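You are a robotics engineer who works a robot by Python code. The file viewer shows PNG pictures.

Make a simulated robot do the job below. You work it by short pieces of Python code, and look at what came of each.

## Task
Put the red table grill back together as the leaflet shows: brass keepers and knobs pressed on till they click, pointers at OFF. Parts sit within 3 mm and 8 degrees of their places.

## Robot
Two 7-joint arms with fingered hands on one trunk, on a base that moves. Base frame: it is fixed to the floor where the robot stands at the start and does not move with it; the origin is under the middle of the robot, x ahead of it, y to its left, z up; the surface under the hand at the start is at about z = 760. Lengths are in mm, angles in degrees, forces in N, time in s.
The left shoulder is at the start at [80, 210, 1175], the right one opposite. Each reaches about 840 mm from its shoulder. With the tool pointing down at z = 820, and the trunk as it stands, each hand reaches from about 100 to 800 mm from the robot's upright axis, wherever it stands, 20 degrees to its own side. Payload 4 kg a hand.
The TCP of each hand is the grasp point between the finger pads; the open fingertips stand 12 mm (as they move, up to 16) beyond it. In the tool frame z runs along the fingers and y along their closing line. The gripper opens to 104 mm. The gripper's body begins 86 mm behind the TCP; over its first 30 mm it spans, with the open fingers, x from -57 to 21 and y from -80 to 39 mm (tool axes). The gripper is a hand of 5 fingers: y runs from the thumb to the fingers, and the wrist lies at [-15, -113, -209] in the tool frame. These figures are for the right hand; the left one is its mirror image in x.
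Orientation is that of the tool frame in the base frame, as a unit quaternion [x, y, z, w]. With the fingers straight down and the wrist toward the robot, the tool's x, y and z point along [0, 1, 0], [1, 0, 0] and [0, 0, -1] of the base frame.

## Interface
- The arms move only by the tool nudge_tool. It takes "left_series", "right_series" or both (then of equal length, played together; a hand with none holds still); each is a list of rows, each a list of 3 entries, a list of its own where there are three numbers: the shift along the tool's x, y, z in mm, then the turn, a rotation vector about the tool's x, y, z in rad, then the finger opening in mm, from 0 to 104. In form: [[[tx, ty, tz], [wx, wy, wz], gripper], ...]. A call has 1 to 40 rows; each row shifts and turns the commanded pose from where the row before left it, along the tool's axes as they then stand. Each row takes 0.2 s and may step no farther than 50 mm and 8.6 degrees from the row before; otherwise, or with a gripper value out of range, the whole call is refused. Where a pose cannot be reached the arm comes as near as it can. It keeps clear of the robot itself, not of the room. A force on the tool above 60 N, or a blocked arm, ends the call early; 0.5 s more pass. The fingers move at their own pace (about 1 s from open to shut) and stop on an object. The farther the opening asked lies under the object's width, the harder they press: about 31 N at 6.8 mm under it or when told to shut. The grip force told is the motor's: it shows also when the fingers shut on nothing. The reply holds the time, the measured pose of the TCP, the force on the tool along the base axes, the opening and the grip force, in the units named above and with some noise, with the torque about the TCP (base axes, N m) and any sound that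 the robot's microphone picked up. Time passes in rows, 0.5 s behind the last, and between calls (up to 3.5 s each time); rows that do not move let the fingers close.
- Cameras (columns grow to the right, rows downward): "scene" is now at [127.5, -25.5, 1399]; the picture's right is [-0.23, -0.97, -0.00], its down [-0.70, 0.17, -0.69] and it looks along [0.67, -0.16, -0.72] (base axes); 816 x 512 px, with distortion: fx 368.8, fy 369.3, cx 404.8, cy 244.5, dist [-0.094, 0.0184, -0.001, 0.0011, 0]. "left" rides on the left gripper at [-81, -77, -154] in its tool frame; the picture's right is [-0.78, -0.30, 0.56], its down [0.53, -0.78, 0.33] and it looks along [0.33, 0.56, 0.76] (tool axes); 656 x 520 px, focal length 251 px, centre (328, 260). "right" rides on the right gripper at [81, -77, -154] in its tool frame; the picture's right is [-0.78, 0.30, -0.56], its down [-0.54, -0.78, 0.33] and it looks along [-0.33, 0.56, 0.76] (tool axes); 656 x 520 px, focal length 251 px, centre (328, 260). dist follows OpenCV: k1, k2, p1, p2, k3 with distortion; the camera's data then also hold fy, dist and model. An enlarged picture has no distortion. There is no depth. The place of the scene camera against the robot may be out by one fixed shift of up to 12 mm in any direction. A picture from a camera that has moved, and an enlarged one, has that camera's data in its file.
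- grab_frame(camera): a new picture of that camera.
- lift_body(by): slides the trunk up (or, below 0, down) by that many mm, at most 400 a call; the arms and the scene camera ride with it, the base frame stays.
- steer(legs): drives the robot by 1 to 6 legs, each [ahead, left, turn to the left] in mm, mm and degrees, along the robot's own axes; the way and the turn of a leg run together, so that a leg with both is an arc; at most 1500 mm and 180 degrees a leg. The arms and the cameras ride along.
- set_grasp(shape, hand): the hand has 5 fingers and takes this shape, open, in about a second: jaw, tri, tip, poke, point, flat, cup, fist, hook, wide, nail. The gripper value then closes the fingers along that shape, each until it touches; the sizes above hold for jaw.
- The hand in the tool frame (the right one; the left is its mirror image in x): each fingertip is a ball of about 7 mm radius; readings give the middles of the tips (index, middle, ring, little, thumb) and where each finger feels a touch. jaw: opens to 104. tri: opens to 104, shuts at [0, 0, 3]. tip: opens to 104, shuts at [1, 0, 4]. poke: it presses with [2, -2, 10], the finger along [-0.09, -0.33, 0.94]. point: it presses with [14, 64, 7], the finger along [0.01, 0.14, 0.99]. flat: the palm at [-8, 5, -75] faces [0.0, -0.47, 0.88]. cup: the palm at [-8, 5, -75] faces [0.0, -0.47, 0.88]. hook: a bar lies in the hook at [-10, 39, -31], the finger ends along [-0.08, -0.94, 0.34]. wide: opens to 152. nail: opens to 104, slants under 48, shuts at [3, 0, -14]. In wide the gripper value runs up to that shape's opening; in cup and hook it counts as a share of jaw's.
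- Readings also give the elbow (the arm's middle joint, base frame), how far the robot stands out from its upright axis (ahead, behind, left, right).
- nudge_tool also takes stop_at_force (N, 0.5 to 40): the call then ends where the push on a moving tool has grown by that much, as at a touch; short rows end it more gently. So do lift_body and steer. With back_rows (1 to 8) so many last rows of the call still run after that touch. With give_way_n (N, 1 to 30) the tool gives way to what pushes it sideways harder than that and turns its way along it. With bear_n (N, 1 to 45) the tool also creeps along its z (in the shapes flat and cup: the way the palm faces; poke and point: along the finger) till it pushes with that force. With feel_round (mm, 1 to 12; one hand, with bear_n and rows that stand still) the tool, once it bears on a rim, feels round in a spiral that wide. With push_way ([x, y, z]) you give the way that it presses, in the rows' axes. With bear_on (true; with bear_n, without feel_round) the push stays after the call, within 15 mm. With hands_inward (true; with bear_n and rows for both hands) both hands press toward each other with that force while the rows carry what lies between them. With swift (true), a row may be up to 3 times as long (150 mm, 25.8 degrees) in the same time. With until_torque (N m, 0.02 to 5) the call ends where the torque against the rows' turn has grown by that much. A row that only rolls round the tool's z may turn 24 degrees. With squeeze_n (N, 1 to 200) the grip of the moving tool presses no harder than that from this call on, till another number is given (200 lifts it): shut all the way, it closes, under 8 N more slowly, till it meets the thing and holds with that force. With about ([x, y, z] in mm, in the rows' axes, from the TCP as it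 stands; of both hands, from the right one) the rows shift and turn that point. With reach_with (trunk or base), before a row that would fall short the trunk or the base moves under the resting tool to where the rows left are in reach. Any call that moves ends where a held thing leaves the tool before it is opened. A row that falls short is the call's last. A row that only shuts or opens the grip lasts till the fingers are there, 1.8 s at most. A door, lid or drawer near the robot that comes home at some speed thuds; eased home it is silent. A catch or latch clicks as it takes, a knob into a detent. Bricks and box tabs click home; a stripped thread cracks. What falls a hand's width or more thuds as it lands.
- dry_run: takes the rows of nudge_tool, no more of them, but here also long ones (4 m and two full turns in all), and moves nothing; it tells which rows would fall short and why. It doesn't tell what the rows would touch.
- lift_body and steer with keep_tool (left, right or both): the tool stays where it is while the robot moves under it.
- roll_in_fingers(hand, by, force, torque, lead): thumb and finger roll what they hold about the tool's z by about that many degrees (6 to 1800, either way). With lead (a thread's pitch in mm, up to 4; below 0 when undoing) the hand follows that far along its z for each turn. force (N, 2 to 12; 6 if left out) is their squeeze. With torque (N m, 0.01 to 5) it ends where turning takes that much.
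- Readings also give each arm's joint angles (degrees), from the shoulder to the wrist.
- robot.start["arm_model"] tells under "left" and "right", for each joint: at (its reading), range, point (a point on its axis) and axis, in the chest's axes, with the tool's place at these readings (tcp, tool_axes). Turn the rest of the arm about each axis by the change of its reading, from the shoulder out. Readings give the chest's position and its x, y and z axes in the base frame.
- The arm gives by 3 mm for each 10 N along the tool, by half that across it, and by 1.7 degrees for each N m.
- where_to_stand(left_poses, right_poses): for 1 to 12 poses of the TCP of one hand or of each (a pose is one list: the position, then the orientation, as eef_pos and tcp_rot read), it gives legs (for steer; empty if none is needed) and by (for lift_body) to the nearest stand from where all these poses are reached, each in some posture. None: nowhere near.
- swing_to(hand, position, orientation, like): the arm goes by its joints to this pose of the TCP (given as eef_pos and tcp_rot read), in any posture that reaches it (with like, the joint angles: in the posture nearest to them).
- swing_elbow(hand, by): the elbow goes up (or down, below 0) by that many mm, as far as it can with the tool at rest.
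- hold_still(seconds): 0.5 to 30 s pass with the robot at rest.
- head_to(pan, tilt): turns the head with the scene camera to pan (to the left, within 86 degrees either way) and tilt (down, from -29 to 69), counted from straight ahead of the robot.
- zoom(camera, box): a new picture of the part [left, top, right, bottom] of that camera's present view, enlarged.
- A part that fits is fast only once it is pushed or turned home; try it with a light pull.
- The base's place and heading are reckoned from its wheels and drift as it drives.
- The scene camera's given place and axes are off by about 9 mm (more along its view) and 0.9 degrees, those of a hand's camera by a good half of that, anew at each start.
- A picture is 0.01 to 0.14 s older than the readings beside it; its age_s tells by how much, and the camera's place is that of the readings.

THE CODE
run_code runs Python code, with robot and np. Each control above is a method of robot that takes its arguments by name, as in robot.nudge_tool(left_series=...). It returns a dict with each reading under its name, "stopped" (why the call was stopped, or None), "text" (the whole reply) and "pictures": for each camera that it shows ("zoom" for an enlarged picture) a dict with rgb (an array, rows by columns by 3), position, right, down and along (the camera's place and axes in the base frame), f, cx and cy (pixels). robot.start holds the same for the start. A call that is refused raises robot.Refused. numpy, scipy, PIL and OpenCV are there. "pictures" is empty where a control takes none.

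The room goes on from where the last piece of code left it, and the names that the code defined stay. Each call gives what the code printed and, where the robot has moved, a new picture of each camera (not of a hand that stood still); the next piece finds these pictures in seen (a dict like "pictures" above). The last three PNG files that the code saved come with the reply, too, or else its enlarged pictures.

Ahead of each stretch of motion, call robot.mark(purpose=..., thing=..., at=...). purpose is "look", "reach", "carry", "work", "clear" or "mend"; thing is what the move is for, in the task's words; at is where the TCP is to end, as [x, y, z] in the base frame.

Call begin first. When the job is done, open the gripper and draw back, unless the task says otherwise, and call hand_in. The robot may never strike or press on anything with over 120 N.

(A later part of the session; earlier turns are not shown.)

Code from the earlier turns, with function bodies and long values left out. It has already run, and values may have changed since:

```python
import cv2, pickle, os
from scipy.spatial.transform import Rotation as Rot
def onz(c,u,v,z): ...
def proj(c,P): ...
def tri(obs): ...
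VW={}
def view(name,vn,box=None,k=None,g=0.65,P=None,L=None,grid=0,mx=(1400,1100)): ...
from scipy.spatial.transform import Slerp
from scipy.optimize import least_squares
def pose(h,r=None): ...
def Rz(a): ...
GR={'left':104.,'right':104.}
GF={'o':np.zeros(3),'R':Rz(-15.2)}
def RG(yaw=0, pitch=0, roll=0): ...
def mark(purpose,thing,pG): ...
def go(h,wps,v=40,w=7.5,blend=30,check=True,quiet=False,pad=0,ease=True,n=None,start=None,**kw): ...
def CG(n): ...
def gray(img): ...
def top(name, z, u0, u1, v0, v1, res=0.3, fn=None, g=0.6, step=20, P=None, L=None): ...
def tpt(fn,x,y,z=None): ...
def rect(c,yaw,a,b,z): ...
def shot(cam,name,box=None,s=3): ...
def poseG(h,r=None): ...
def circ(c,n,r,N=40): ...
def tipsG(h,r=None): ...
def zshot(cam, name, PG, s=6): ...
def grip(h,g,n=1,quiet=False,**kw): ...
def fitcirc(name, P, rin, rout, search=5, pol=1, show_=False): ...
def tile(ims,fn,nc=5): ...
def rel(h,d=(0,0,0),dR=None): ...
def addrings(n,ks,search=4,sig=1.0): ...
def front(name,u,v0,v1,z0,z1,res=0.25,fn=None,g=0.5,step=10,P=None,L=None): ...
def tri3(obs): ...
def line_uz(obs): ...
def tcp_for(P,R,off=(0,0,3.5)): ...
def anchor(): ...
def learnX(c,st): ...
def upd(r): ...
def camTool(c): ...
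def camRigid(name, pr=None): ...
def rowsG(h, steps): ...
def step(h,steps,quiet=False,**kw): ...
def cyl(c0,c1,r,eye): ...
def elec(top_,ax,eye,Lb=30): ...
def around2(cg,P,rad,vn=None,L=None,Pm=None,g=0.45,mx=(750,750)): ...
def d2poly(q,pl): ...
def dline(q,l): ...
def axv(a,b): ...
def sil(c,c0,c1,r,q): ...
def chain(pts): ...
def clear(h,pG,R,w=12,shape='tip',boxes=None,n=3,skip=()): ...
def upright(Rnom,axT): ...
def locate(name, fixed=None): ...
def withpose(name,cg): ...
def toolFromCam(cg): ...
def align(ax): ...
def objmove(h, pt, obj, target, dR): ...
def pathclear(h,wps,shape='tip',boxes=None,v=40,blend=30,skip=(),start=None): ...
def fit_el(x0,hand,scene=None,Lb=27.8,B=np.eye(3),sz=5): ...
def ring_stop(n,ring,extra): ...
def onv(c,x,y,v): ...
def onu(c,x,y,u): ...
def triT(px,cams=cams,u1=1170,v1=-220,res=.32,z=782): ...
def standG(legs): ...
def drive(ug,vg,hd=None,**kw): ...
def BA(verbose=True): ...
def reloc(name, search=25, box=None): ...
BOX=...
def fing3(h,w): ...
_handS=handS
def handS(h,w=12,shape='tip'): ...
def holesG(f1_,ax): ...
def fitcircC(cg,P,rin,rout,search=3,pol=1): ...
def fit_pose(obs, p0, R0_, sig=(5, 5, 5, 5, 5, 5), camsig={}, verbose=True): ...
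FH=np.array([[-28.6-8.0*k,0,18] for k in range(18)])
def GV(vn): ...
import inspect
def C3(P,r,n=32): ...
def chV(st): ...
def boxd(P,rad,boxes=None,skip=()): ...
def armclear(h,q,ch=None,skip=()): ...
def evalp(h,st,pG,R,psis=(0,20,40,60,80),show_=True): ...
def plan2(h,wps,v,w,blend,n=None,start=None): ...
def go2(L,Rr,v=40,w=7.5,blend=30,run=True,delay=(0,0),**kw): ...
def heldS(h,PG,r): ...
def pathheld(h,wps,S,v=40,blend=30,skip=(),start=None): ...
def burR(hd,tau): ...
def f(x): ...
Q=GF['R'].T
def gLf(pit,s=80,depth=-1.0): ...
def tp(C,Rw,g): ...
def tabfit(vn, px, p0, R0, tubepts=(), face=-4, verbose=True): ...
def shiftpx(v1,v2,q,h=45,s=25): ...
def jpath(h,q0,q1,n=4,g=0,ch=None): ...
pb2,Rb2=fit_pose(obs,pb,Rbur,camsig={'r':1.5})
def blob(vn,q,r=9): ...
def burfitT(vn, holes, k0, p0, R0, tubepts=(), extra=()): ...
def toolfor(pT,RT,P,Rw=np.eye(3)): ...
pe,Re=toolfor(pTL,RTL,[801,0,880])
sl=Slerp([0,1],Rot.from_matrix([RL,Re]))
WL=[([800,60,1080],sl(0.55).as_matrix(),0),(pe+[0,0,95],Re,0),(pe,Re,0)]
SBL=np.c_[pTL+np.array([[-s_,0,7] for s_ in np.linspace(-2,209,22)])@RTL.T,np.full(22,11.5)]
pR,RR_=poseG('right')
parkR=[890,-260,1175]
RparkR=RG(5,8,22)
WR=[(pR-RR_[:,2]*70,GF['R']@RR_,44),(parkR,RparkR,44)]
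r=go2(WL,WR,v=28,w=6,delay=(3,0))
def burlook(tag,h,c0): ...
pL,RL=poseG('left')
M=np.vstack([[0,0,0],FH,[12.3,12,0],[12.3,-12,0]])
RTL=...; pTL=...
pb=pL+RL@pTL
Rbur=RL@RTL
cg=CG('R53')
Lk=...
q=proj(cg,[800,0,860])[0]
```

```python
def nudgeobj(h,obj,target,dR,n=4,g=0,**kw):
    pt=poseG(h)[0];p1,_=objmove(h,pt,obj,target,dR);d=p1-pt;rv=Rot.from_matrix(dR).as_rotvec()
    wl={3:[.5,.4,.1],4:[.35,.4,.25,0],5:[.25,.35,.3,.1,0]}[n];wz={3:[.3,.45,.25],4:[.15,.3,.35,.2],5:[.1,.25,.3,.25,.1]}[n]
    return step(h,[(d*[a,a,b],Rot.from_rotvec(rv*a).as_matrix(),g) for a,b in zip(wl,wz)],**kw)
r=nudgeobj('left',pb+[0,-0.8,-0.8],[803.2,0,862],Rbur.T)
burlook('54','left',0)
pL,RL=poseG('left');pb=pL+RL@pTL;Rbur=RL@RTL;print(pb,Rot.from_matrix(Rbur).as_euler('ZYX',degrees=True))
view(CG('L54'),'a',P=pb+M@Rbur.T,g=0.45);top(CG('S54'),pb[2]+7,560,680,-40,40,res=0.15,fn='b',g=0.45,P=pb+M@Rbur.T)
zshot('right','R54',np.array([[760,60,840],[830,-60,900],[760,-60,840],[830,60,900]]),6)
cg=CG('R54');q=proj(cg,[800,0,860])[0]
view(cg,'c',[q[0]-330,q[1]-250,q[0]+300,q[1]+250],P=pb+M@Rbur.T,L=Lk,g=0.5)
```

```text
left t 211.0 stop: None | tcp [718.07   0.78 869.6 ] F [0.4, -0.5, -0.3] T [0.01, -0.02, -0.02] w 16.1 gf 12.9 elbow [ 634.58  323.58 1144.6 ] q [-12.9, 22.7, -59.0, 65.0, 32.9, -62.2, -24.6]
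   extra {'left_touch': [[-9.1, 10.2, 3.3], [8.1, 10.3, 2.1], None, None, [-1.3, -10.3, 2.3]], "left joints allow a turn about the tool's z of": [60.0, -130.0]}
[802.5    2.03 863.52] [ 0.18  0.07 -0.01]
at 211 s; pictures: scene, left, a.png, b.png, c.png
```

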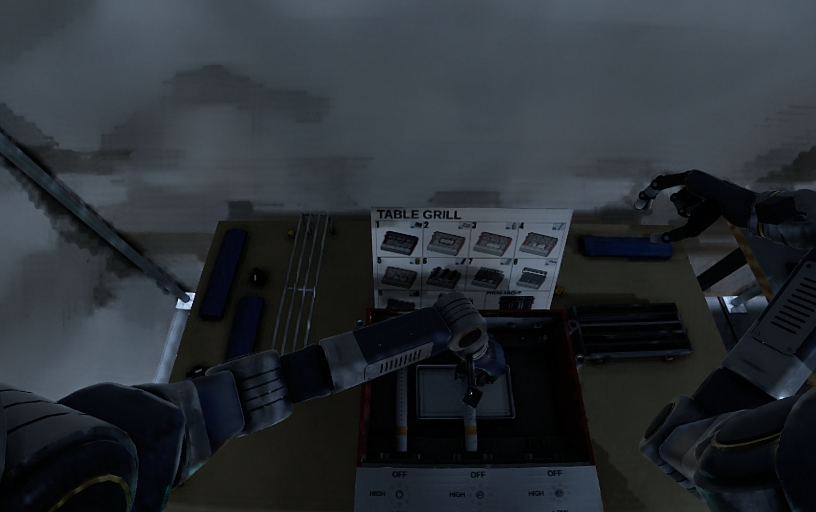

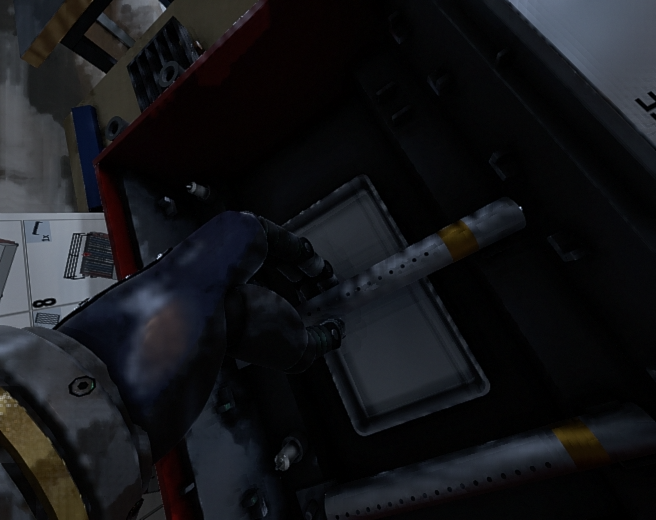

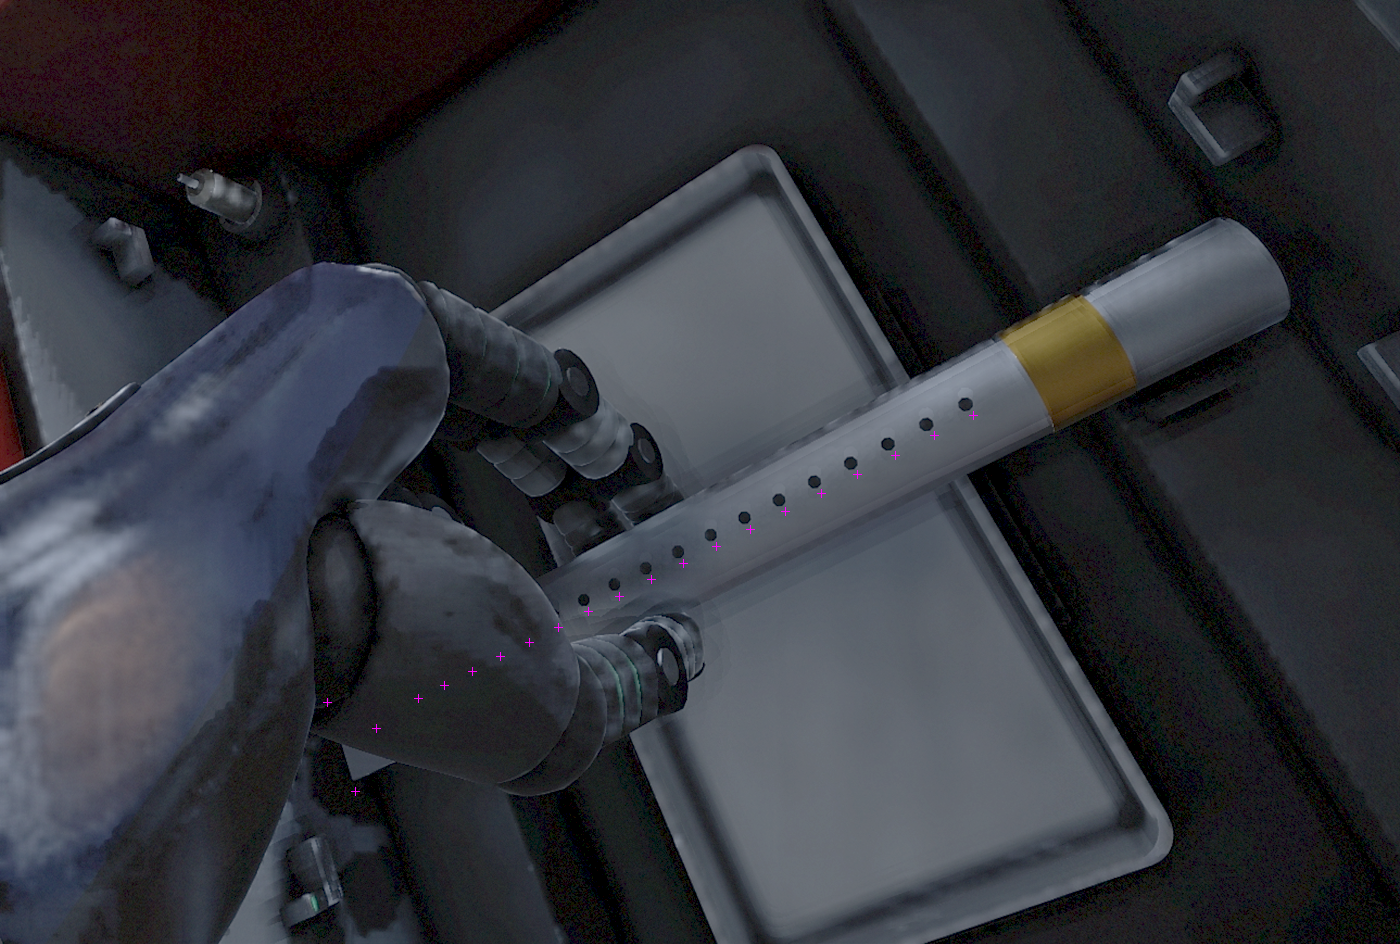

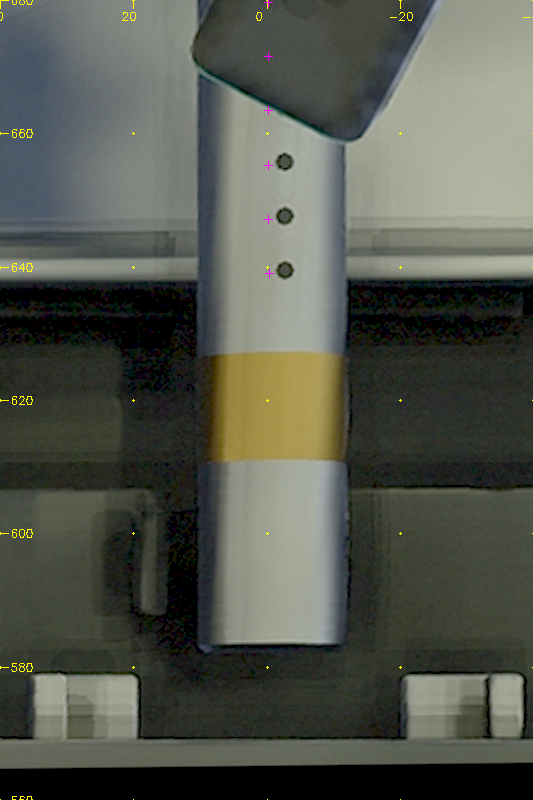

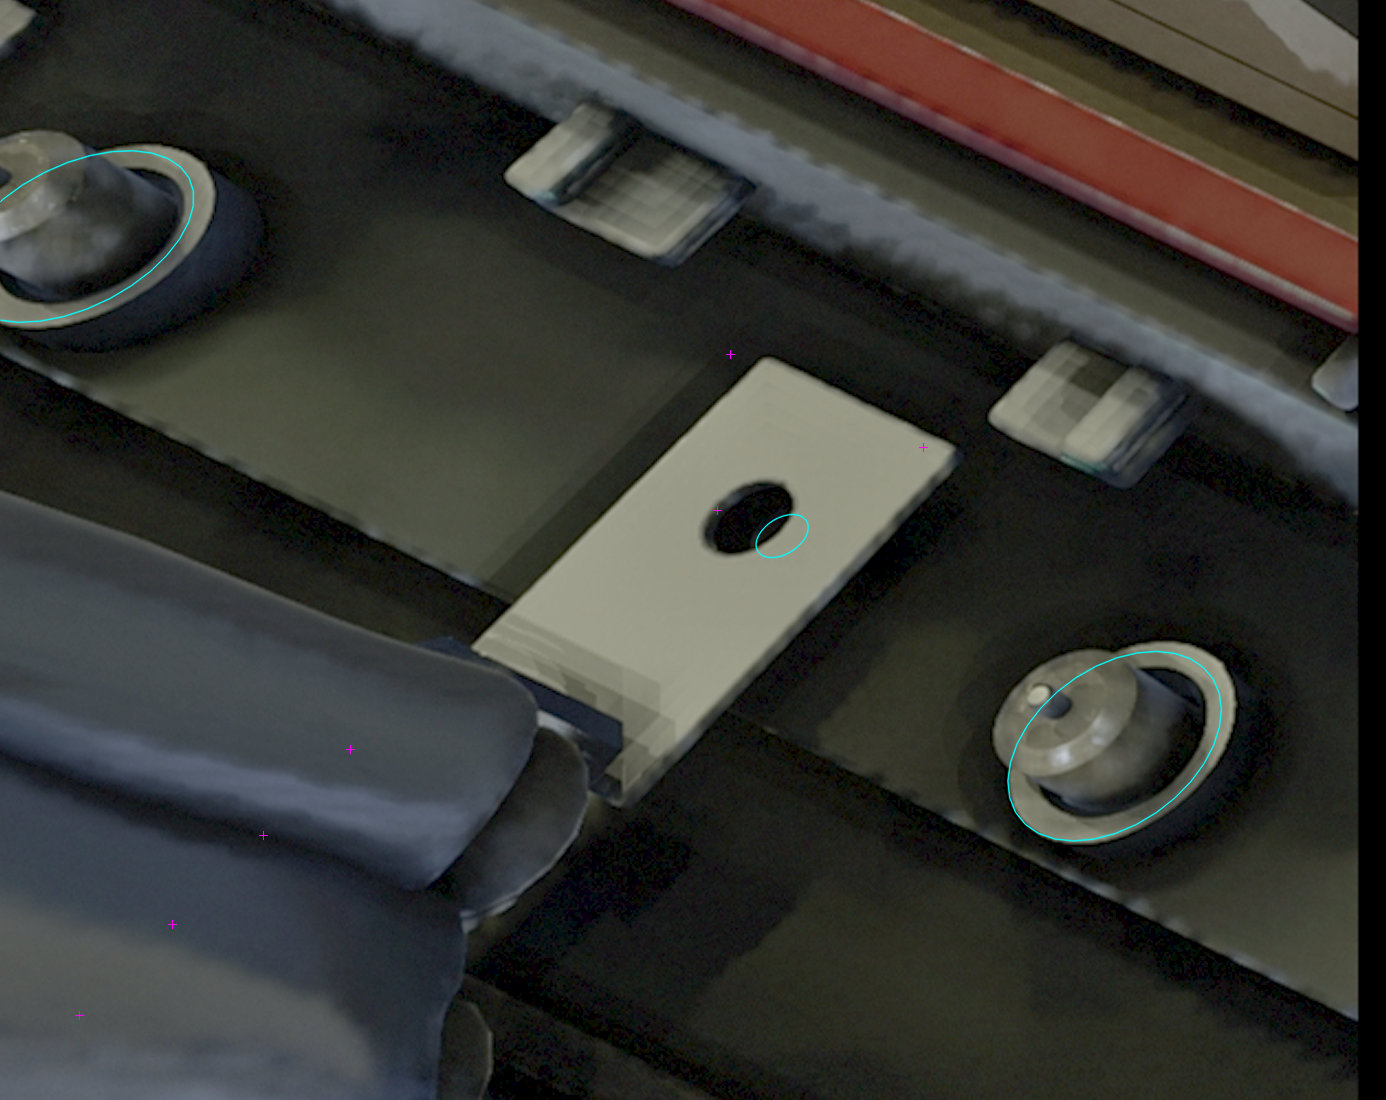

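```python
c45=CG('S45');o1=top(c45,853.5,785,820,-20,20,res=0.06,g=0.5,step=5,fn='t1');o2=top(c45,850,580,615,-20,20,res=0.06,g=0.5,step=5,fn='t2');tile([o1,o2],'a',2)
vc=VW['c']
for z in(862,863,864): print(z,onz(vc,748-11,517+4,z))
for x,y in[(284.5,162),(285,216),(285,270)]: print(tpt('b',x,y,881.3))
print(CG('S54')['position'],c45['position'])
print(tri([(vc,748-11,517+4),(CG('L54'),*proj(CG('L54'),pb+[0.3,-2.2,0])[0])]))
cl=CG('L54');pLc,RLc=toolFromCam(cl);print('by left cam pose',pLc+RLc@pTL,Rot.from_matrix(RLc@RTL).as_euler('ZYX',degrees=True))
```

```text
862 [802.48   0.37 862.  ]
863 [802.45  -0.17 863.  ]
864 [802.42  -0.71 864.  ]
[654.35  -0.91 881.3 ]
[646.36  -0.98 881.3 ]
[638.38  -0.98 881.3 ]
[ 560.78  121.21 1627.11] [ 559.87  122.83 1627.31]
(array([802.55,  -0.3 , 863.6 ]), [0.2, 0.2])
by left cam pose [802.78  -0.3  862.75] [ 0.21  0.04 -0.26]
at 211 s; pictures: t1.png, t2.png, a.png
```

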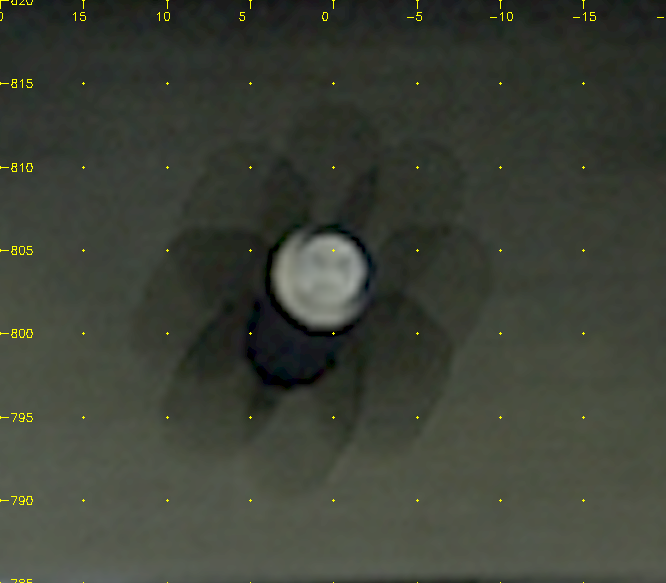

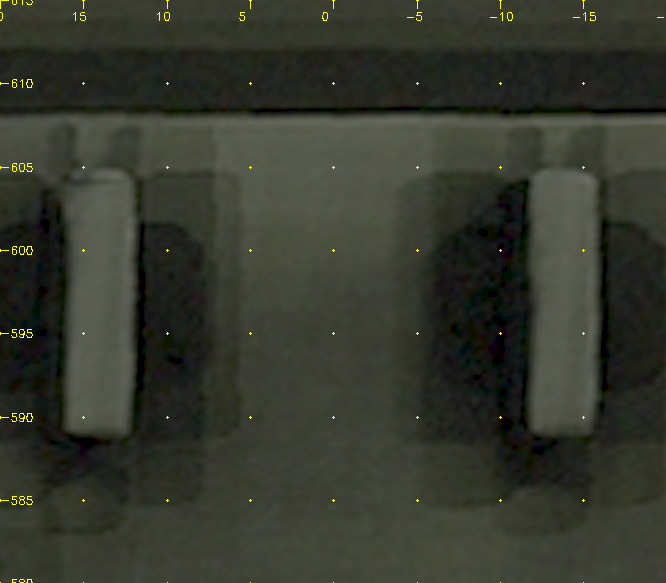

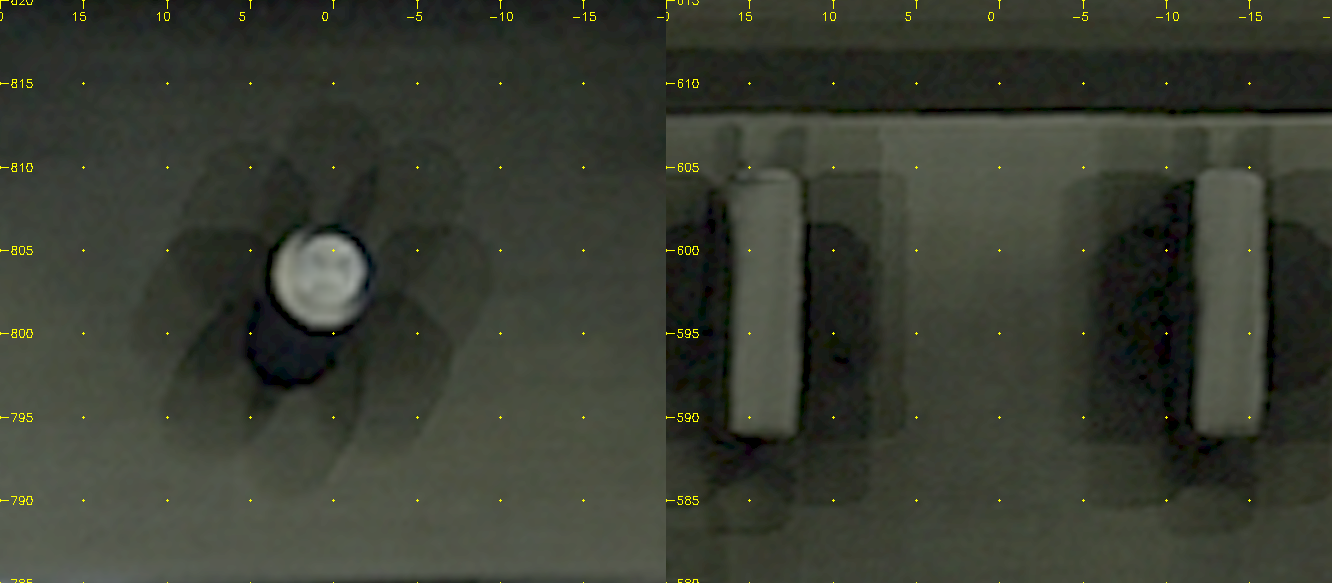

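```python
z0=poseG('left')[0][2]
r=step('left',[((0.7,0.6,-4),None,0)]+[((0,0,-3),None,0)]*3+[((0,0,-2.2),None,0)]*2+[((0,0,-1.2),None,0)],stop_at_force=3)
print('went',poseG('left')[0][2]-z0, r.get('heard'))
zshot('right','R55',np.array([[760,60,840],[830,-60,900],[760,-60,840],[830,60,900]]),6)
cg=CG('R55');q=proj(cg,[800,0,850])[0]
view(cg,'c',[q[0]-200,q[1]-150,q[0]+200,q[1]+150],g=0.5,mx=(900,700))
zshot('scene','S55',np.array([[570,25,850],[680,-25,890]]),6);top(CG('S55'),851.5,560,680,-40,40,res=0.15,fn='b',g=0.45)
```

```text
left t 212.9 stop: None | tcp [718.36   0.44 852.1 ] F [0.5, 0.5, 0.6] T [0.0, -0.01, -0.01] w 16.1 gf 12.9 elbow [ 636.31  317.82 1146.6 ] q [-14.5, 23.0, -58.6, 60.8, 34.0, -58.6, -25.9]
   extra {'left_touch': [[-8.7, 9.1, 2.6], [7.8, 10.0, 1.9], None, None, [-1.1, -11.0, 2.0]], "left joints allow a turn about the tool's z of": [60.0, -120.0]}
went -17.5 None
at 213 s; pictures: scene, left, c.png, b.png
```

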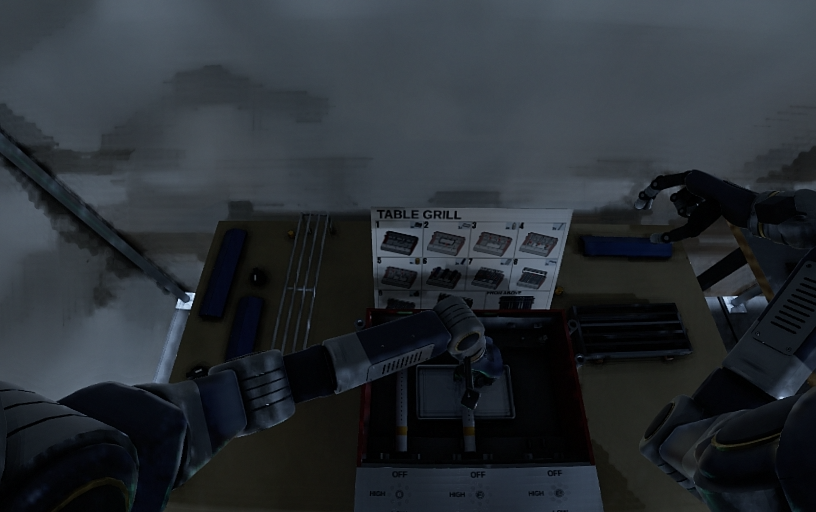

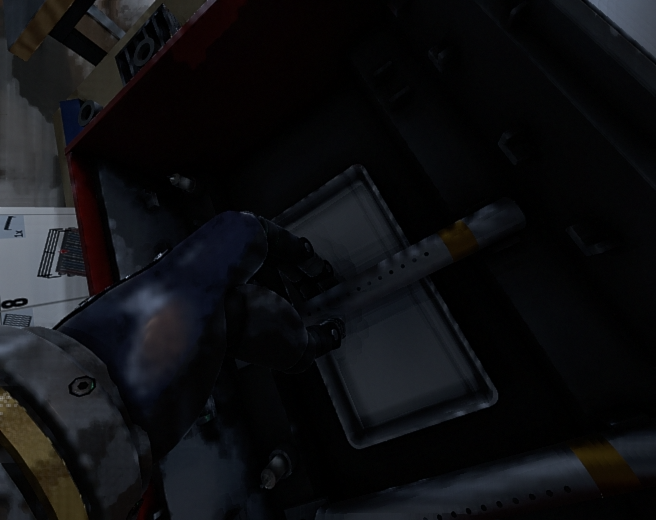

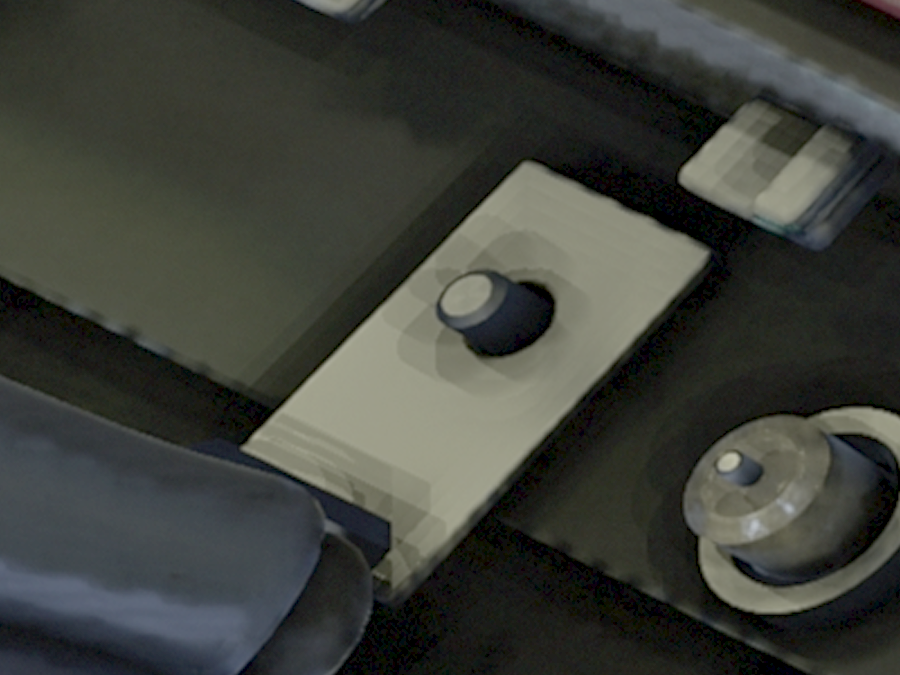

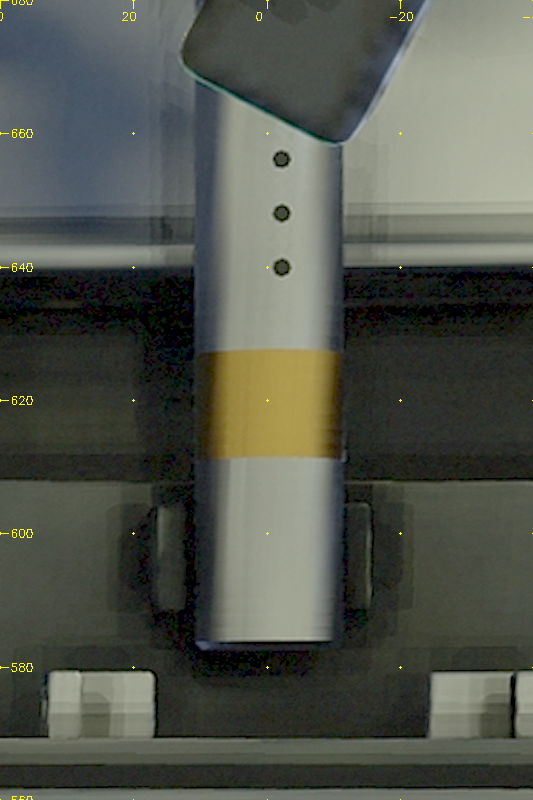

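```python
BOX['bur0']=([583,-11,840],[815,11,863]);BOX['tentC']=([1058,-625,760],[1124,-359,788]);BOX['keep2']=([945,-278.5,760],[961,-262.5,778]);BOX['keep1']=([733,-264,760],[749,-248,778])
BOX['leafbase']=([868,-227,760],[1064,200,764])
def burS(g,yaw,sg):
    # spheres of a burner whose point sg from the hole lies at g; yaw 0 = tab toward +v
    a=Rz(yaw)@[0,1,0];return np.array([np.array([g[0],g[1],771.])+a*(sg-s_) for s_ in np.linspace(-3,210,36)])
def plan2d(P):
    best=(1e9,None)
    for k in('leafbase','tentC','keep2','grates'):
        a,b=BOX[k];q=np.maximum(np.array(a[:2],float)-P[:,:2],P[:,:2]-np.array(b[:2],float));d=(np.linalg.norm(np.maximum(q,0),axis=1)-13).min()
        best=min(best,(round(float(d),1),k))
    return best
sg=200
path=[([1102.4,-241],0),([1095,-280],-3),([1068,-312],-14),([1035,-345],-27),([1000,-395],-31),([975,-435],-31)]
for pitch,lean in[(-10,15),(-10,22),(-12,10),(-14,12),(-12,18)]:
    out=[]
    for i in range(len(path)-1):
        for t in np.linspace(0,1,5):
            g=np.array(path[i][0])*(1-t)+np.array(path[i+1][0])*t;y=path[i][1]*(1-t)+path[i+1][1]*t
            R=RG(y,pitch,lean);p=tcp_for([*g,774.5],R);out.append((clear('right',p,R,18,'tri',skip=('table','leafbase'),n=1)[0],plan2d(burS(g,y,sg)),g.round().tolist()))
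    print(pitch,lean,min(out),min(o[1:] for o in out),out[0][0])
```

```text
-10 15 ((-9.5, 'tentC', [-11.0, 23.0, -12.0]), (9.9, 'tentC'), [1043.0, -337.0]) ((9.9, 'tentC'), [1043.0, -337.0]) (4.7, 'leaf24', [93.0, -97.0, -181.0])
-10 22 ((-9.7, 'tentC', [-11.0, 23.0, -12.0]), (9.9, 'tentC'), [1043.0, -337.0]) ((9.9, 'tentC'), [1043.0, -337.0]) (3.3, 'leaf25', [93.0, -97.0, -181.0])
-12 10 ((-8.7, 'tentC', [-11.0, 23.0, -12.0]), (9.9, 'tentC'), [1043.0, -337.0]) ((9.9, 'tentC'), [1043.0, -337.0]) (11.7, 'leaf24', [93.0, -97.0, -181.0])
-14 12 ((-9.2, 'tentC', [-11.0, 23.0, -12.0]), (9.9, 'tentC'), [1043.0, -337.0]) ((9.9, 'tentC'), [1043.0, -337.0]) (16.3, 'leaf25', [93.0, -97.0, -181.0])
-12 18 ((-10.1, 'tentC', [-11.0, 23.0, -12.0]), (9.9, 'tentC'), [1043.0, -337.0]) ((9.9, 'tentC'), [1043.0, -337.0]) (9.2, 'leaf25', [93.0, -97.0, -181.0])
at 213 s; pictures: none, as the robot has not moved
```

```python
from scipy.optimize import minimize
keys=[k for k in BOX if k.startswith(('leaf1','leaf2','tentC','keep2','grates'))];BX={k:BOX[k] for k in keys}
A_=np.array([BX[k][0] for k in keys],float);B__=np.array([BX[k][1] for k in keys],float);HS=handS('right',18,'tri')
def fastclear(p,R,S=HS):
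    P=p+S[:,:3]@(Q@R).T;q=np.maximum(A_[None]-P[:,None],P[:,None]-B__[None]);d=np.linalg.norm(np.maximum(q,0),axis=2)+np.minimum(q.max(2),0)-S[:,3:4];i=np.unravel_index(d.argmin(),d.shape);return d.min(),keys[i[1]]
def cost(x,pitch,lean,verbose=False):
    pts=np.vstack([[1102.4,-241,0],x.reshape(-1,3)]);o=[]
    for i in range(len(pts)-1):
        for t in np.linspace(0.2,1,5):
            u_,v_,y=pts[i]*(1-t)+pts[i+1]*t;R=RG(y,pitch,lean);c1=fastclear(tcp_for([u_,v_,774.5],R),R);c2=plan2d(burS([u_,v_],y,sg));o+=[c1[0],c2[0]+3]
            if verbose and t==1: print('   ',np.round([u_,v_,y]),round(c1[0],1),c1[1],c2)
    tip=pts[-1,:2]+(Rz(pts[-1,2])@[0,1,0])[:2]*(sg+12)
    o=np.array(o);return np.log(np.exp(-o/2).sum())*2+max(0,tip[1]+250)*1.0+0.01*np.linalg.norm(np.diff(pts,axis=0),axis=1).sum(),o.min(),tip
for pitch,lean in[(-12,10),(-12,18),(-14,14)]:
    x0=np.array([[1100,-305,-3],[1065,-305,-22],[1030,-310,-36],[960,-425,-33]],float).ravel()
    s=minimize(lambda x:cost(x,pitch,lean)[0],x0,method='Powell',options=dict(maxfev=1500,xtol=.1,ftol=1e-3))
    print(pitch,lean,cost(s.x,pitch,lean,True))
```

```text
[1120. -259.  -10.] 25.0 leaf25 (47.4, 'leafbase')
    [1108. -258.   -8.] 23.6 leaf25 (34.7, 'leafbase')
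    [1037. -307.  -57.] 14.6 tentC (39.0, 'leafbase')
    [ 989. -332.  -84.] 24.2 leaf20 (21.9, 'tentC')
-12 10 (np.float64(-9.01423454081644), np.float64(13.462824349655918), array([1199.35, -308.77]))
    [1152. -228.    6.] 50.1 leaf26 (53.2, 'leafbase')
    [1046. -303.  -65.] 15.0 leaf20 (42.8, 'tentC')
    [1019. -317.  -78.] 19.3 leaf24 (36.4, 'tentC')
    [ 964. -418.  -37.] 20.2 grates (25.2, 'leafbase')
-12 18 (np.float64(-7.850599840225297), np.float64(14.590788593932068), array([1093.  , -249.99]))
    [1110. -248.   -9.] 29.2 leaf26 (36.0, 'leafbase')
    [1050. -293.  -54.] 15.7 leaf24 (31.7, 'leafbase')
    [1009. -320.  -79.] 23.1 leaf20 (34.4, 'tentC')
    [ 962. -415.  -39.] 21.1 grates (26.4, 'leafbase')
-14 14 (np.float64(-9.946991606515242), np.float64(15.651757895682106), array([1095.06, -250.07]))
at 213 s; pictures: none, as the robot has not moved
```

```python
pitch,lean=-13,15
x0=np.array([[1100,-290,-6],[1065,-292,-28],[1028,-303,-42],[957,-400,-40]],float).ravel()
s=minimize(lambda x:cost(x,pitch,lean)[0]+np.maximum(0,-42-x[2::3]).sum()*2+0.02*np.abs(x-x0).sum(),x0,method='Nelder-Mead',options=dict(maxfev=2500,initial_simplex=np.vstack([x0,x0+np.eye(12)*5])))
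print(cost(s.x,pitch,lean,True));DP=np.vstack([[1102.4,-241,0],s.x.reshape(-1,3)])
for st in[(448,-200,0,1275),(448,-150,0,1270)]:
    print('==',st)
    for u_,v_,y in DP[[0,2,3,4]]:
        R=RG(y,pitch,lean);evalp('right',st,tcp_for([u_,v_,774.5],R),R,(30,))
    g=DP[-1,:2]+(Rz(DP[-1,2])@[0,1,0])[:2]*(sg-112);R=RG(DP[-1,2],0,0);print('left pick',g,clear('left',[*g,772],R,36,'tri',skip=('table',)));evalp('left',st,[*g,772],R,(0,30))
    print('left place');evalp('left',st,[691,-130,853],RG(-90,0,0),(0,30));evalp('left',st,[691,-190,960],RG(-85,0,0),(0,30))
```

```text
[1106. -289.    1.] 14.2 tentC (24.8, 'leafbase')
    [1077. -280.  -42.] 13.5 leaf22 (31.6, 'leafbase')
    [1035. -314.  -42.] 6.1 tentC (23.5, 'leafbase')
    [ 956. -408.  -42.] 12.2 grates (27.4, 'leafbase')
(np.float64(-0.2106912815889337), np.float64(4.798963997528432), array([1097.35, -250.  ]))
== (448, -200, 0, 1275)
   psi 30 q [ -7.  56. -32.  14.  37. -41.  16.] err 0.2 margin 12(j4) arm (40.8, 'leaf25') E [ 764. -391. 1094.]
   psi 30 q [  0.  42. -40.  41.   5. -58.  82.] err 0.0 margin 39(j4) arm (17.4, 'leaf22') E [ 717. -422. 1044.]
   psi 30 q [ 14.  34. -48.  57.   5. -62.  81.] err 0.0 margin 53(j6) arm (61.8, 'leaf20') E [ 674. -460. 1019.]
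   psi 30 q [ 55.  23. -75.  79.   6. -63.  70.] err 0.0 margin 52(j6) arm (147.0, 'grates') E [ 576. -512.  998.]
left pick [1014.41 -342.18] [(-0.2, 'leaf18', [15.0, -103.0, -196.0]), (-0.2, 'leaf19', [15.0, -106.0, -200.0]), (1.8, 'leaf20', [15.0, -110.0, -205.0])]
   psi 0 q [-33.  46.  -0.  27.   9. -36. -15.] err 0.1 margin 25(j4) arm (4.6, 'leaf19') E [ 695.  -97. 1051.]
   psi 30 q [-24.  48. -36.  27.  29. -34.  -3.] err 0.1 margin 25(j4) arm (4.6, 'leaf19') E [ 724.  -62. 1061.]
left place
   psi 0 q [-10. -18.   0. 117.  37. -92. -77.] err 0.0 margin 23(j6) arm (24.8, 'front') E [417.  30. 995.]
   psi 30 q [-72. -29.  43. 117.  50. -74. -59.] err 0.0 margin 30(j4) arm (32.5, 'stem130') E [ 465.  157. 1019.]
   psi 0 q [ -28.   -4.    1.  130.   31. -102.  -44.] err 0.0 margin 13(j6) arm (-7.3, 'front') E [491.  31. 977.]
   psi 30 q [  64.   27. -105.  130.   46.  -85.  -23.] err 0.0 margin 17(j4) arm (25.7, 'front') E [ 571.  147. 1010.]
== (448, -150, 0, 1270)
   psi 30 q [  1.  53. -33.  21.  38. -45.  12.] err 0.1 margin 19(j4) arm (40.8, 'leaf25') E [ 755. -374. 1076.]
   psi 30 q [  9.  40. -41.  46.   8. -58.  75.] err 0.0 margin 44(j4) arm (17.4, 'leaf22') E [ 705. -399. 1033.]
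   psi 30 q [ 23.  33. -50.  61.   7. -62.  74.] err 0.0 margin 53(j6) arm (61.8, 'leaf20') E [ 660. -431. 1012.]
   psi 30 q [ 62.  24. -73.  79.  11. -62.  61.] err 0.0 margin 45(j1) arm (145.8, 'grates') E [ 565. -469.  994.]
left pick [1014.41 -342.18] [(-0.2, 'leaf18', [15.0, -103.0, -196.0]), (-0.2, 'leaf19', [15.0, -106.0, -200.0]), (1.8, 'leaf20', [15.0, -110.0, -205.0])]
   psi 0 q [-37.  58.  -0.   6.   6. -28.  -9.] err 0.3 margin 4(j4) arm (4.6, 'leaf19') E [ 719.  -86. 1093.]
   psi 30 q [-36.  58. -31.   6.  33. -27.  -5.] err 0.3 margin 4(j4) arm (4.6, 'leaf19') E [ 732.  -72. 1098.]
left place
   psi 0 q [-24. -14.   0. 116.  34. -85. -64.] err 0.0 margin 30(j6) arm (9.2, 'front') E [440. 100. 984.]
   psi 30 q [-92. -27.  49. 116.  45. -69. -44.] err 0.0 margin 15(j1) arm (24.9, 'front') E [ 517.  211. 1009.]
   psi 0 q [-38.   3.  -1. 125.  26. -99. -35.] err 0.0 margin 16(j6) arm (-14.8, 'front') E [522.  66. 969.]
   psi 30 q [ 39.  27. -91. 125.  41. -84. -13.] err 0.0 margin 22(j4) arm (25.2, 'wallL') E [ 620.  163. 1003.]
at 213 s; pictures: none, as the robot has not moved
```

```python
DP=np.array([[1102.4,-241,0],[1100,-275,-6],[1066,-288,-34],[1028,-305,-42],[975,-385,-38],[968,-470,-20]],float)
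print(cost(DP[1:].ravel(),pitch,lean,True))
for st in[(448,-30,0,1262),(448,-30,10,1290)]:
    print('==',st)
    for u_,v_,y in DP[[0,2,3]]:
        R=RG(y,pitch,lean);evalp('right',st,tcp_for([u_,v_,774.5],R),R,(0,30,60))
    g=DP[-1,:2]+(Rz(DP[-1,2])@[0,1,0])[:2]*(sg-112);R=RG(DP[-1,2],0,0);print('right pick',g,clear('right',[*g,772],R,36,'tri',skip=('table',)));evalp('right',st,[*g,772],R,(0,30))
    st2=(*st[:3],1430);print('right place');evalp('right',st2,[691,-130,853],RG(-90,0,0),(0,20));evalp('right',st2,[691,-190,955],RG(-85,0,0),(0,20))
```

```text
[1100. -275.   -6.] 14.9 leaf25 (27.8, 'leafbase')
    [1066. -288.  -34.] 7.9 tentC (22.8, 'leafbase')
    [1028. -305.  -42.] -3.6 leaf24 (12.5, 'leafbase')
    [ 975. -385.  -38.] 33.2 grates (14.1, 'leafbase')
    [ 968. -470.  -20.] 30.2 grates (33.6, 'tentC')
(np.float64(9.151525360353714), np.float64(-4.514815939812358), array([1040.51, -270.79]))
== (448, -30, 0, 1262)
   psi 0 q [  8.  52.   0.  22.  19. -52. -11.] err 0.1 margin 20(j4) arm (31.3, 'leaf23') E [ 747. -269. 1061.]
   psi 30 q [ 15.  53. -33.  22.  45. -49.  -4.] err 0.1 margin 20(j4) arm (37.3, 'leaf23') E [ 746. -308. 1070.]
   psi 60 q [ 19.  58. -66.  22.  72. -44.  -0.] err 0.1 margin 20(j4) arm (39.9, 'leaf24') E [ 755. -337. 1095.]
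   psi 0 q [  9.  34.   0.  51.   1. -57.  31.] err 0.1 margin 49(j4) arm (32.8, 'sock738_-1') E [ 676. -262. 1004.]
   psi 30 q [ 29.  39. -43.  51.  20. -55.  46.] err 0.1 margin 49(j4) arm (40.1, 'leaf22') E [ 674. -335. 1020.]
   psi 60 q [ 38.  50. -77.  51.  38. -49.  60.] err 0.0 margin 49(j4) arm (40.1, 'leaf22') E [ 693. -393. 1067.]
   psi 0 q [ 10.  26.   0.  62.  -3. -61.  39.] err 0.0 margin 54(j6) arm (22.8, 'wallR') E [ 638. -258.  984.]
   psi 30 q [ 39.  33. -51.  62.  14. -60.  56.] err 0.0 margin 55(j6) arm (57.3, 'leaf20') E [ 634. -345. 1004.]
   psi 60 q [ 48.  47. -84.  62.  31. -54.  73.] err 0.0 margin 59(j1) arm (57.3, 'leaf20') E [ 656. -414. 1057.]
right pick [ 998.1  -387.31] [(16.7, 'tentC', [9.0, 35.0, -24.0]), (29.9, 'leaf17', [93.0, -97.0, -181.0]), (30.7, 'leaf16', [93.0, -97.0, -181.0])]
   psi 0 q [ 19.  19.   0.  68.  -1. -51.   1.] err 0.0 margin 64(j6) arm (19.6, 'wallR') E [ 602. -264.  973.]
   psi 30 q [ 56.  28. -59.  68.  10. -49.  23.] err 0.0 margin 51(j1) arm (95.5, 'sock738_-1') E [ 586. -356.  993.]
right place
   psi 0 q [ -47.   -1.   -8.   74.  -20. -104.  146.] err 0.0 margin 11(j6) arm (116.7, 'front') E [ 511. -259. 1131.]
   psi 20 q [-107.   -3.   48.   75.  -17. -104.  149.] err 4.4 margin 0(j1) arm (118.3, 'front') E [ 521. -271. 1132.]
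   psi 0 q [ -48.  -13.   -1.  103.  -29. -115.  127.] err 0.0 margin 0(j6) arm (170.8, 'front') E [ 468. -303. 1143.]
   psi 20 q [ -81.  -17.   24.  104.  -17. -115.  136.] err 11.9 margin 0(j6) arm (176.8, 'wallR') E [ 501. -341. 1149.]
== (448, -30, 10, 1290)
   psi 0 q [ 21.  43.   0.  31.  20. -54. -13.] err 0.1 margin 29(j4) arm (29.3, 'leaf23') E [ 748. -256. 1058.]
   psi 30 q [ 31.  46. -37.  31.  44. -49.  -5.] err 0.1 margin 29(j4) arm (37.1, 'leaf23') E [ 746. -306. 1070.]
   psi 60 q [ 38.  52. -70.  31.  69. -43.   1.] err 0.1 margin 29(j4) arm (40.5, 'leaf24') E [ 758. -346. 1101.]
   psi 0 q [ 22.  28.   0.  55.   3. -55.  27.] err 0.0 margin 53(j4) arm (36.6, 'sock738_-1') E [ 680. -246. 1016.]
   psi 30 q [ 47.  33. -48.  55.  20. -52.  44.] err 0.0 margin 53(j4) arm (40.1, 'leaf22') E [ 675. -325. 1033.]
   psi 60 q [ 56.  46. -82.  55.  36. -46.  60.] err 0.0 margin 51(j1) arm (40.1, 'leaf22') E [ 695. -388. 1080.]
   psi 0 q [ 24.  20.   0.  65.  -1. -58.  35.] err 0.0 margin 57(j6) arm (26.9, 'wallR') E [ 641. -241. 1002.]
   psi 30 q [ 59.  28. -58.  65.  14. -56.  54.] err 0.0 margin 48(j1) arm (57.3, 'leaf20') E [ 634. -331. 1021.]
   psi 60 q [ 67.  43. -90.  65.  28. -50.  73.] err 0.0 margin 40(j1) arm (57.3, 'leaf20') E [ 657. -404. 1073.]
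right pick [ 998.1  -387.31] [(16.7, 'tentC', [9.0, 35.0, -24.0]), (29.9, 'leaf17', [93.0, -97.0, -181.0]), (30.7, 'leaf16', [93.0, -97.0, -181.0])]
   psi 0 q [ 33.  14.   0.  69.   3. -47.  -5.] err 0.0 margin 67(j4) arm (22.0, 'wallR') E [ 611. -243.  995.]
   psi 30 q [ 77.  24. -67.  69.  11. -45.  19.] err 0.0 margin 30(j1) arm (90.5, 'sock738_-1') E [ 589. -335. 1014.]
right place
   psi 0 q [ -49.   -7.   -1.   79.  -18. -105.  151.] err 0.0 margin 10(j6) arm (120.4, 'front') E [ 533. -271. 1135.]
   psi 20 q [-107.  -11.   44.   80.   -3. -106.  161.] err 1.3 margin 0(j1) arm (126.1, 'front') E [ 582. -293. 1140.]
   psi 0 q [ -43.  -20.   -1.  108.  -26. -115.  133.] err 0.0 margin 0(j6) arm (180.5, 'front') E [ 487. -320. 1156.]
   psi 20 q [ -73.  -25.   19.  109.  -12. -115.  146.] err 12.1 margin 0(j6) arm (185.9, 'wallR') E [ 537. -361. 1166.]
at 213 s; pictures: none, as the robot has not moved
```

```python
zshot('scene','S56',np.array([[820,-480,1300],[800,-200,1180]]),3)
cs=CG('S56');pR,RR_=poseG('right')
pts=np.array([[81,-77,-154],[85,-84,-163],[93,-97,-181],[-15,-113,-209]])
print(proj(cs,pR+pts@RR_.T),cs['rgb'].shape)
zshot('left','L56',np.array([[700,0,850],[720,10,860]]),1)
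pL,RL=poseG('left');zshot('scene','S56',pL+np.array([[-140,-140,-200],[0,-40,-120],[0,-140,-200]])@RL.T,6);cs=CG('S56')
Pc=pL+(pts*[-1,1,1])@RL.T
Ls=[circ(Pc[1],cs['position']-Pc[1],20),circ(Pc[2],cs['position']-Pc[2],22),circ(Pc[3],cs['position']-Pc[3],52)]
around2(cs,(Pc[1]+Pc[3])/2,110,'a',L=Ls,Pm=Pc,g=0.5)
zshot('right','R56',pL+np.array([[-140,-140,-200],[0,-40,-120],[0,-140,-200]])@RL.T,3);cs=CG('R56')
print(proj(cs,Pc),cs['rgb'].shape)
```

```text
[[613.3  177.77]
 [646.81 181.46]
 [719.54 187.09]
 [996.97 227.63]] (509, 815, 3)
[[-1092.69   659.3 ]
 [-1274.17   694.7 ]
 [-1734.02   788.68]
 [ -607.56    -6.99]] (551, 656, 3)
at 213 s; pictures: a.png
```

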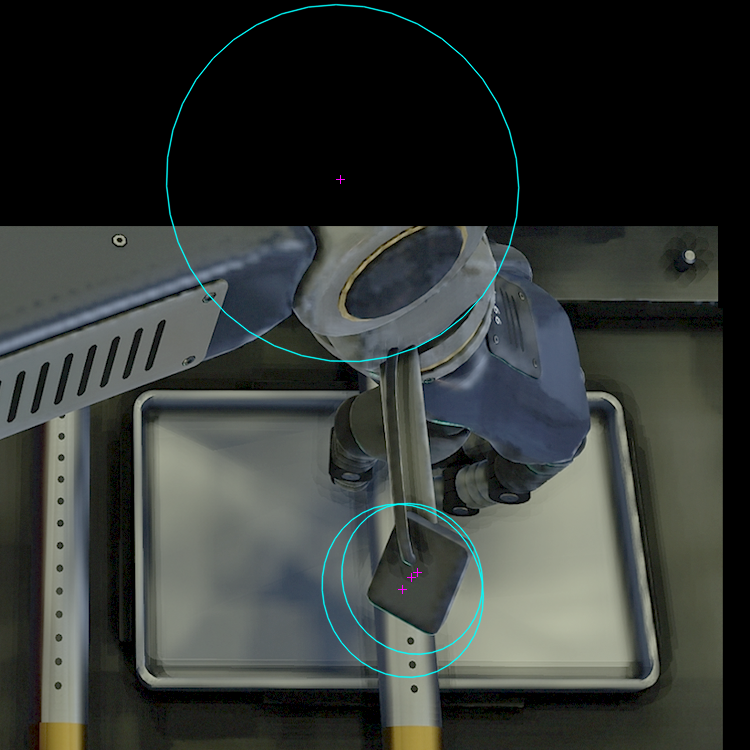

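```python
src=inspect.getsource(_handS).replace("chain([(-81,-77,-154,20),(-93,-97,-181,22),(-20,-90,-175,12)])","chain([(-82,-79,-156,17),(-86,-86,-166,17),(-88,-95,-182,8),(-20,-90,-175,12)])").replace('def handS','def _handS')
exec(src);HS=handS('right',18,'tri')
def fastclear(p,R,S=None):
    S=HS if S is None else S
    P=p+S[:,:3]@(Q@R).T;q=np.maximum(A_[None]-P[:,None],P[:,None]-B__[None]);d=np.linalg.norm(np.maximum(q,0),axis=2)+np.minimum(q.max(2),0)-S[:,3:4];i=np.unravel_index(d.argmin(),d.shape);return d.min(),keys[i[1]]
for pitch,lean in[(-9,12),(-11,12),(-8,18)]:
    x0=np.array([[1098,-268,-12],[1062,-285,-40],[1022,-312,-46],[968,-390,-40],[968,-470,-20]],float).ravel()
    s=minimize(lambda x:cost(x,pitch,lean)[0]+np.maximum(0,-48-x[2::3]).sum()*2+0.03*np.abs(x-x0).sum()+0.3*np.abs(x-x0)[-3:].sum(),x0,method='Nelder-Mead',options=dict(maxfev=1800,initial_simplex=np.vstack([x0,x0+np.eye(15)*4])))
    R=RG(0,pitch,lean);print(pitch,lean,'start',fastclear(tcp_for([1102.4,-241,774],R),R));print(cost(s.x,pitch,lean,True))
```

```text
-9 12 start (np.float64(18.650896371352136), 'leaf24')
    [1098. -268.  -12.] 23.6 leaf24 (28.8, 'leafbase')
    [1065. -289.  -40.] 12.8 leaf21 (27.6, 'leafbase')
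    [1029. -317.  -48.] 10.9 leaf23 (30.6, 'leafbase')
    [ 968. -389.  -40.] 25.5 grates (19.0, 'leafbase')
    [ 968. -470.  -20.] 27.9 grates (33.7, 'tentC')
(np.float64(-4.508097391369281), np.float64(10.455916451601224), array([1040.45, -270.76]))
-11 12 start (np.float64(24.43113177425503), 'leaf24')
    [1098. -267.  -12.] 28.5 tentC (28.8, 'leafbase')
    [1062. -286.  -40.] 14.3 leaf21 (23.0, 'leafbase')
    [1027. -314.  -48.] 14.0 leaf24 (26.7, 'leafbase')
    [ 968. -391.  -41.] 26.2 grates (21.2, 'leafbase')
    [ 968. -470.  -20.] 29.4 grates (33.6, 'tentC')
(np.float64(-6.553495881616946), np.float64(12.832319042006874), array([1040.51, -270.79]))
-8 18 start (np.float64(14.557999136605304), 'leaf24')
    [1099. -268.  -14.] 18.5 leaf24 (30.5, 'leafbase')
    [1075. -285.  -45.] 12.1 leaf20 (36.0, 'leafbase')
    [1023. -321.  -48.] 14.9 tentC (29.4, 'leafbase')
    [ 968. -390.  -40.] 20.4 grates (18.9, 'leafbase')
    [ 968. -470.  -20.] 25.6 grates (33.6, 'tentC')
(np.float64(-4.187897536354145), np.float64(9.96264857845758), array([1040.51, -270.83]))
at 213 s; pictures: none, as the robot has not moved
```

```python
DP=np.array([[1102.4,-241,0],[1098,-267,-12],[1062,-286,-40],[1027,-314,-48],[968,-391,-41],[968,-470,-20]],float);pitch,lean=-11,12
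parkL=[900,560,1215];RparkL=RG(0,22,0)
pL,RL=rel('left')
W=[(pL+[0,0,70],RL,34),(pL+[20,60,150],RG(-75,-5,0),36),([820,330,1130],RG(-35,15,0),40),(parkL,RparkL,40)]
GR['left']=34;print(pathclear('left',W,'tri',skip=('tray','bur')));print(robot.dry_run(left_series=plan2('left',W,45,8,30))['text'][:60]);GR['left']=0
evalp('left',(448,-10,0,1290),np.array(parkL)+[0,-130,-136],RparkL,(0,30))
mark('clear','burner',parkL)
grip('left',34,quiet=True)
r=go('left',W,v=45,w=8)
zshot('scene','S57',np.array([[560,200,845],[830,-200,870],[560,-200,845],[830,200,870]]),4)
top(CG('S57'),851,560,840,-200,200,res=0.32,fn='b',g=0.45)
```

```text
((20.7, 'el0', [45.0, 22.0, -44.0]), [718.0, 0.0, 857.0])
every row is in reach
left fingertips at the last pose, as n
   psi 0 q [ 52.  24.  -0. 109.  42. -89. -35.] err 0.0 margin 26(j6) arm (59.0, 'wallL') E [ 591.  286. 1008.]
   psi 30 q [ 95.  37. -56. 109.  57. -70. -19.] err 0.0 margin 12(j1) arm (145.3, 'front') E [ 495.  370. 1042.]
left t 219.2 stop: None | tcp [ 900.26  561.07 1212.4 ] F [0.6, 0.0, -0.4] T [0.02, 0.01, 0.01] w 39.3 gf 0.0 elbow [ 585.85  411.78 1143.6 ] q [55.2, 23.9, -2.4, 109.1, 43.9, -87.7, -35.0]
   extra {"left joints allow a turn about the tool's z of": [180.0, -250.0]}
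at 219 s; pictures: scene, left, b.png
```

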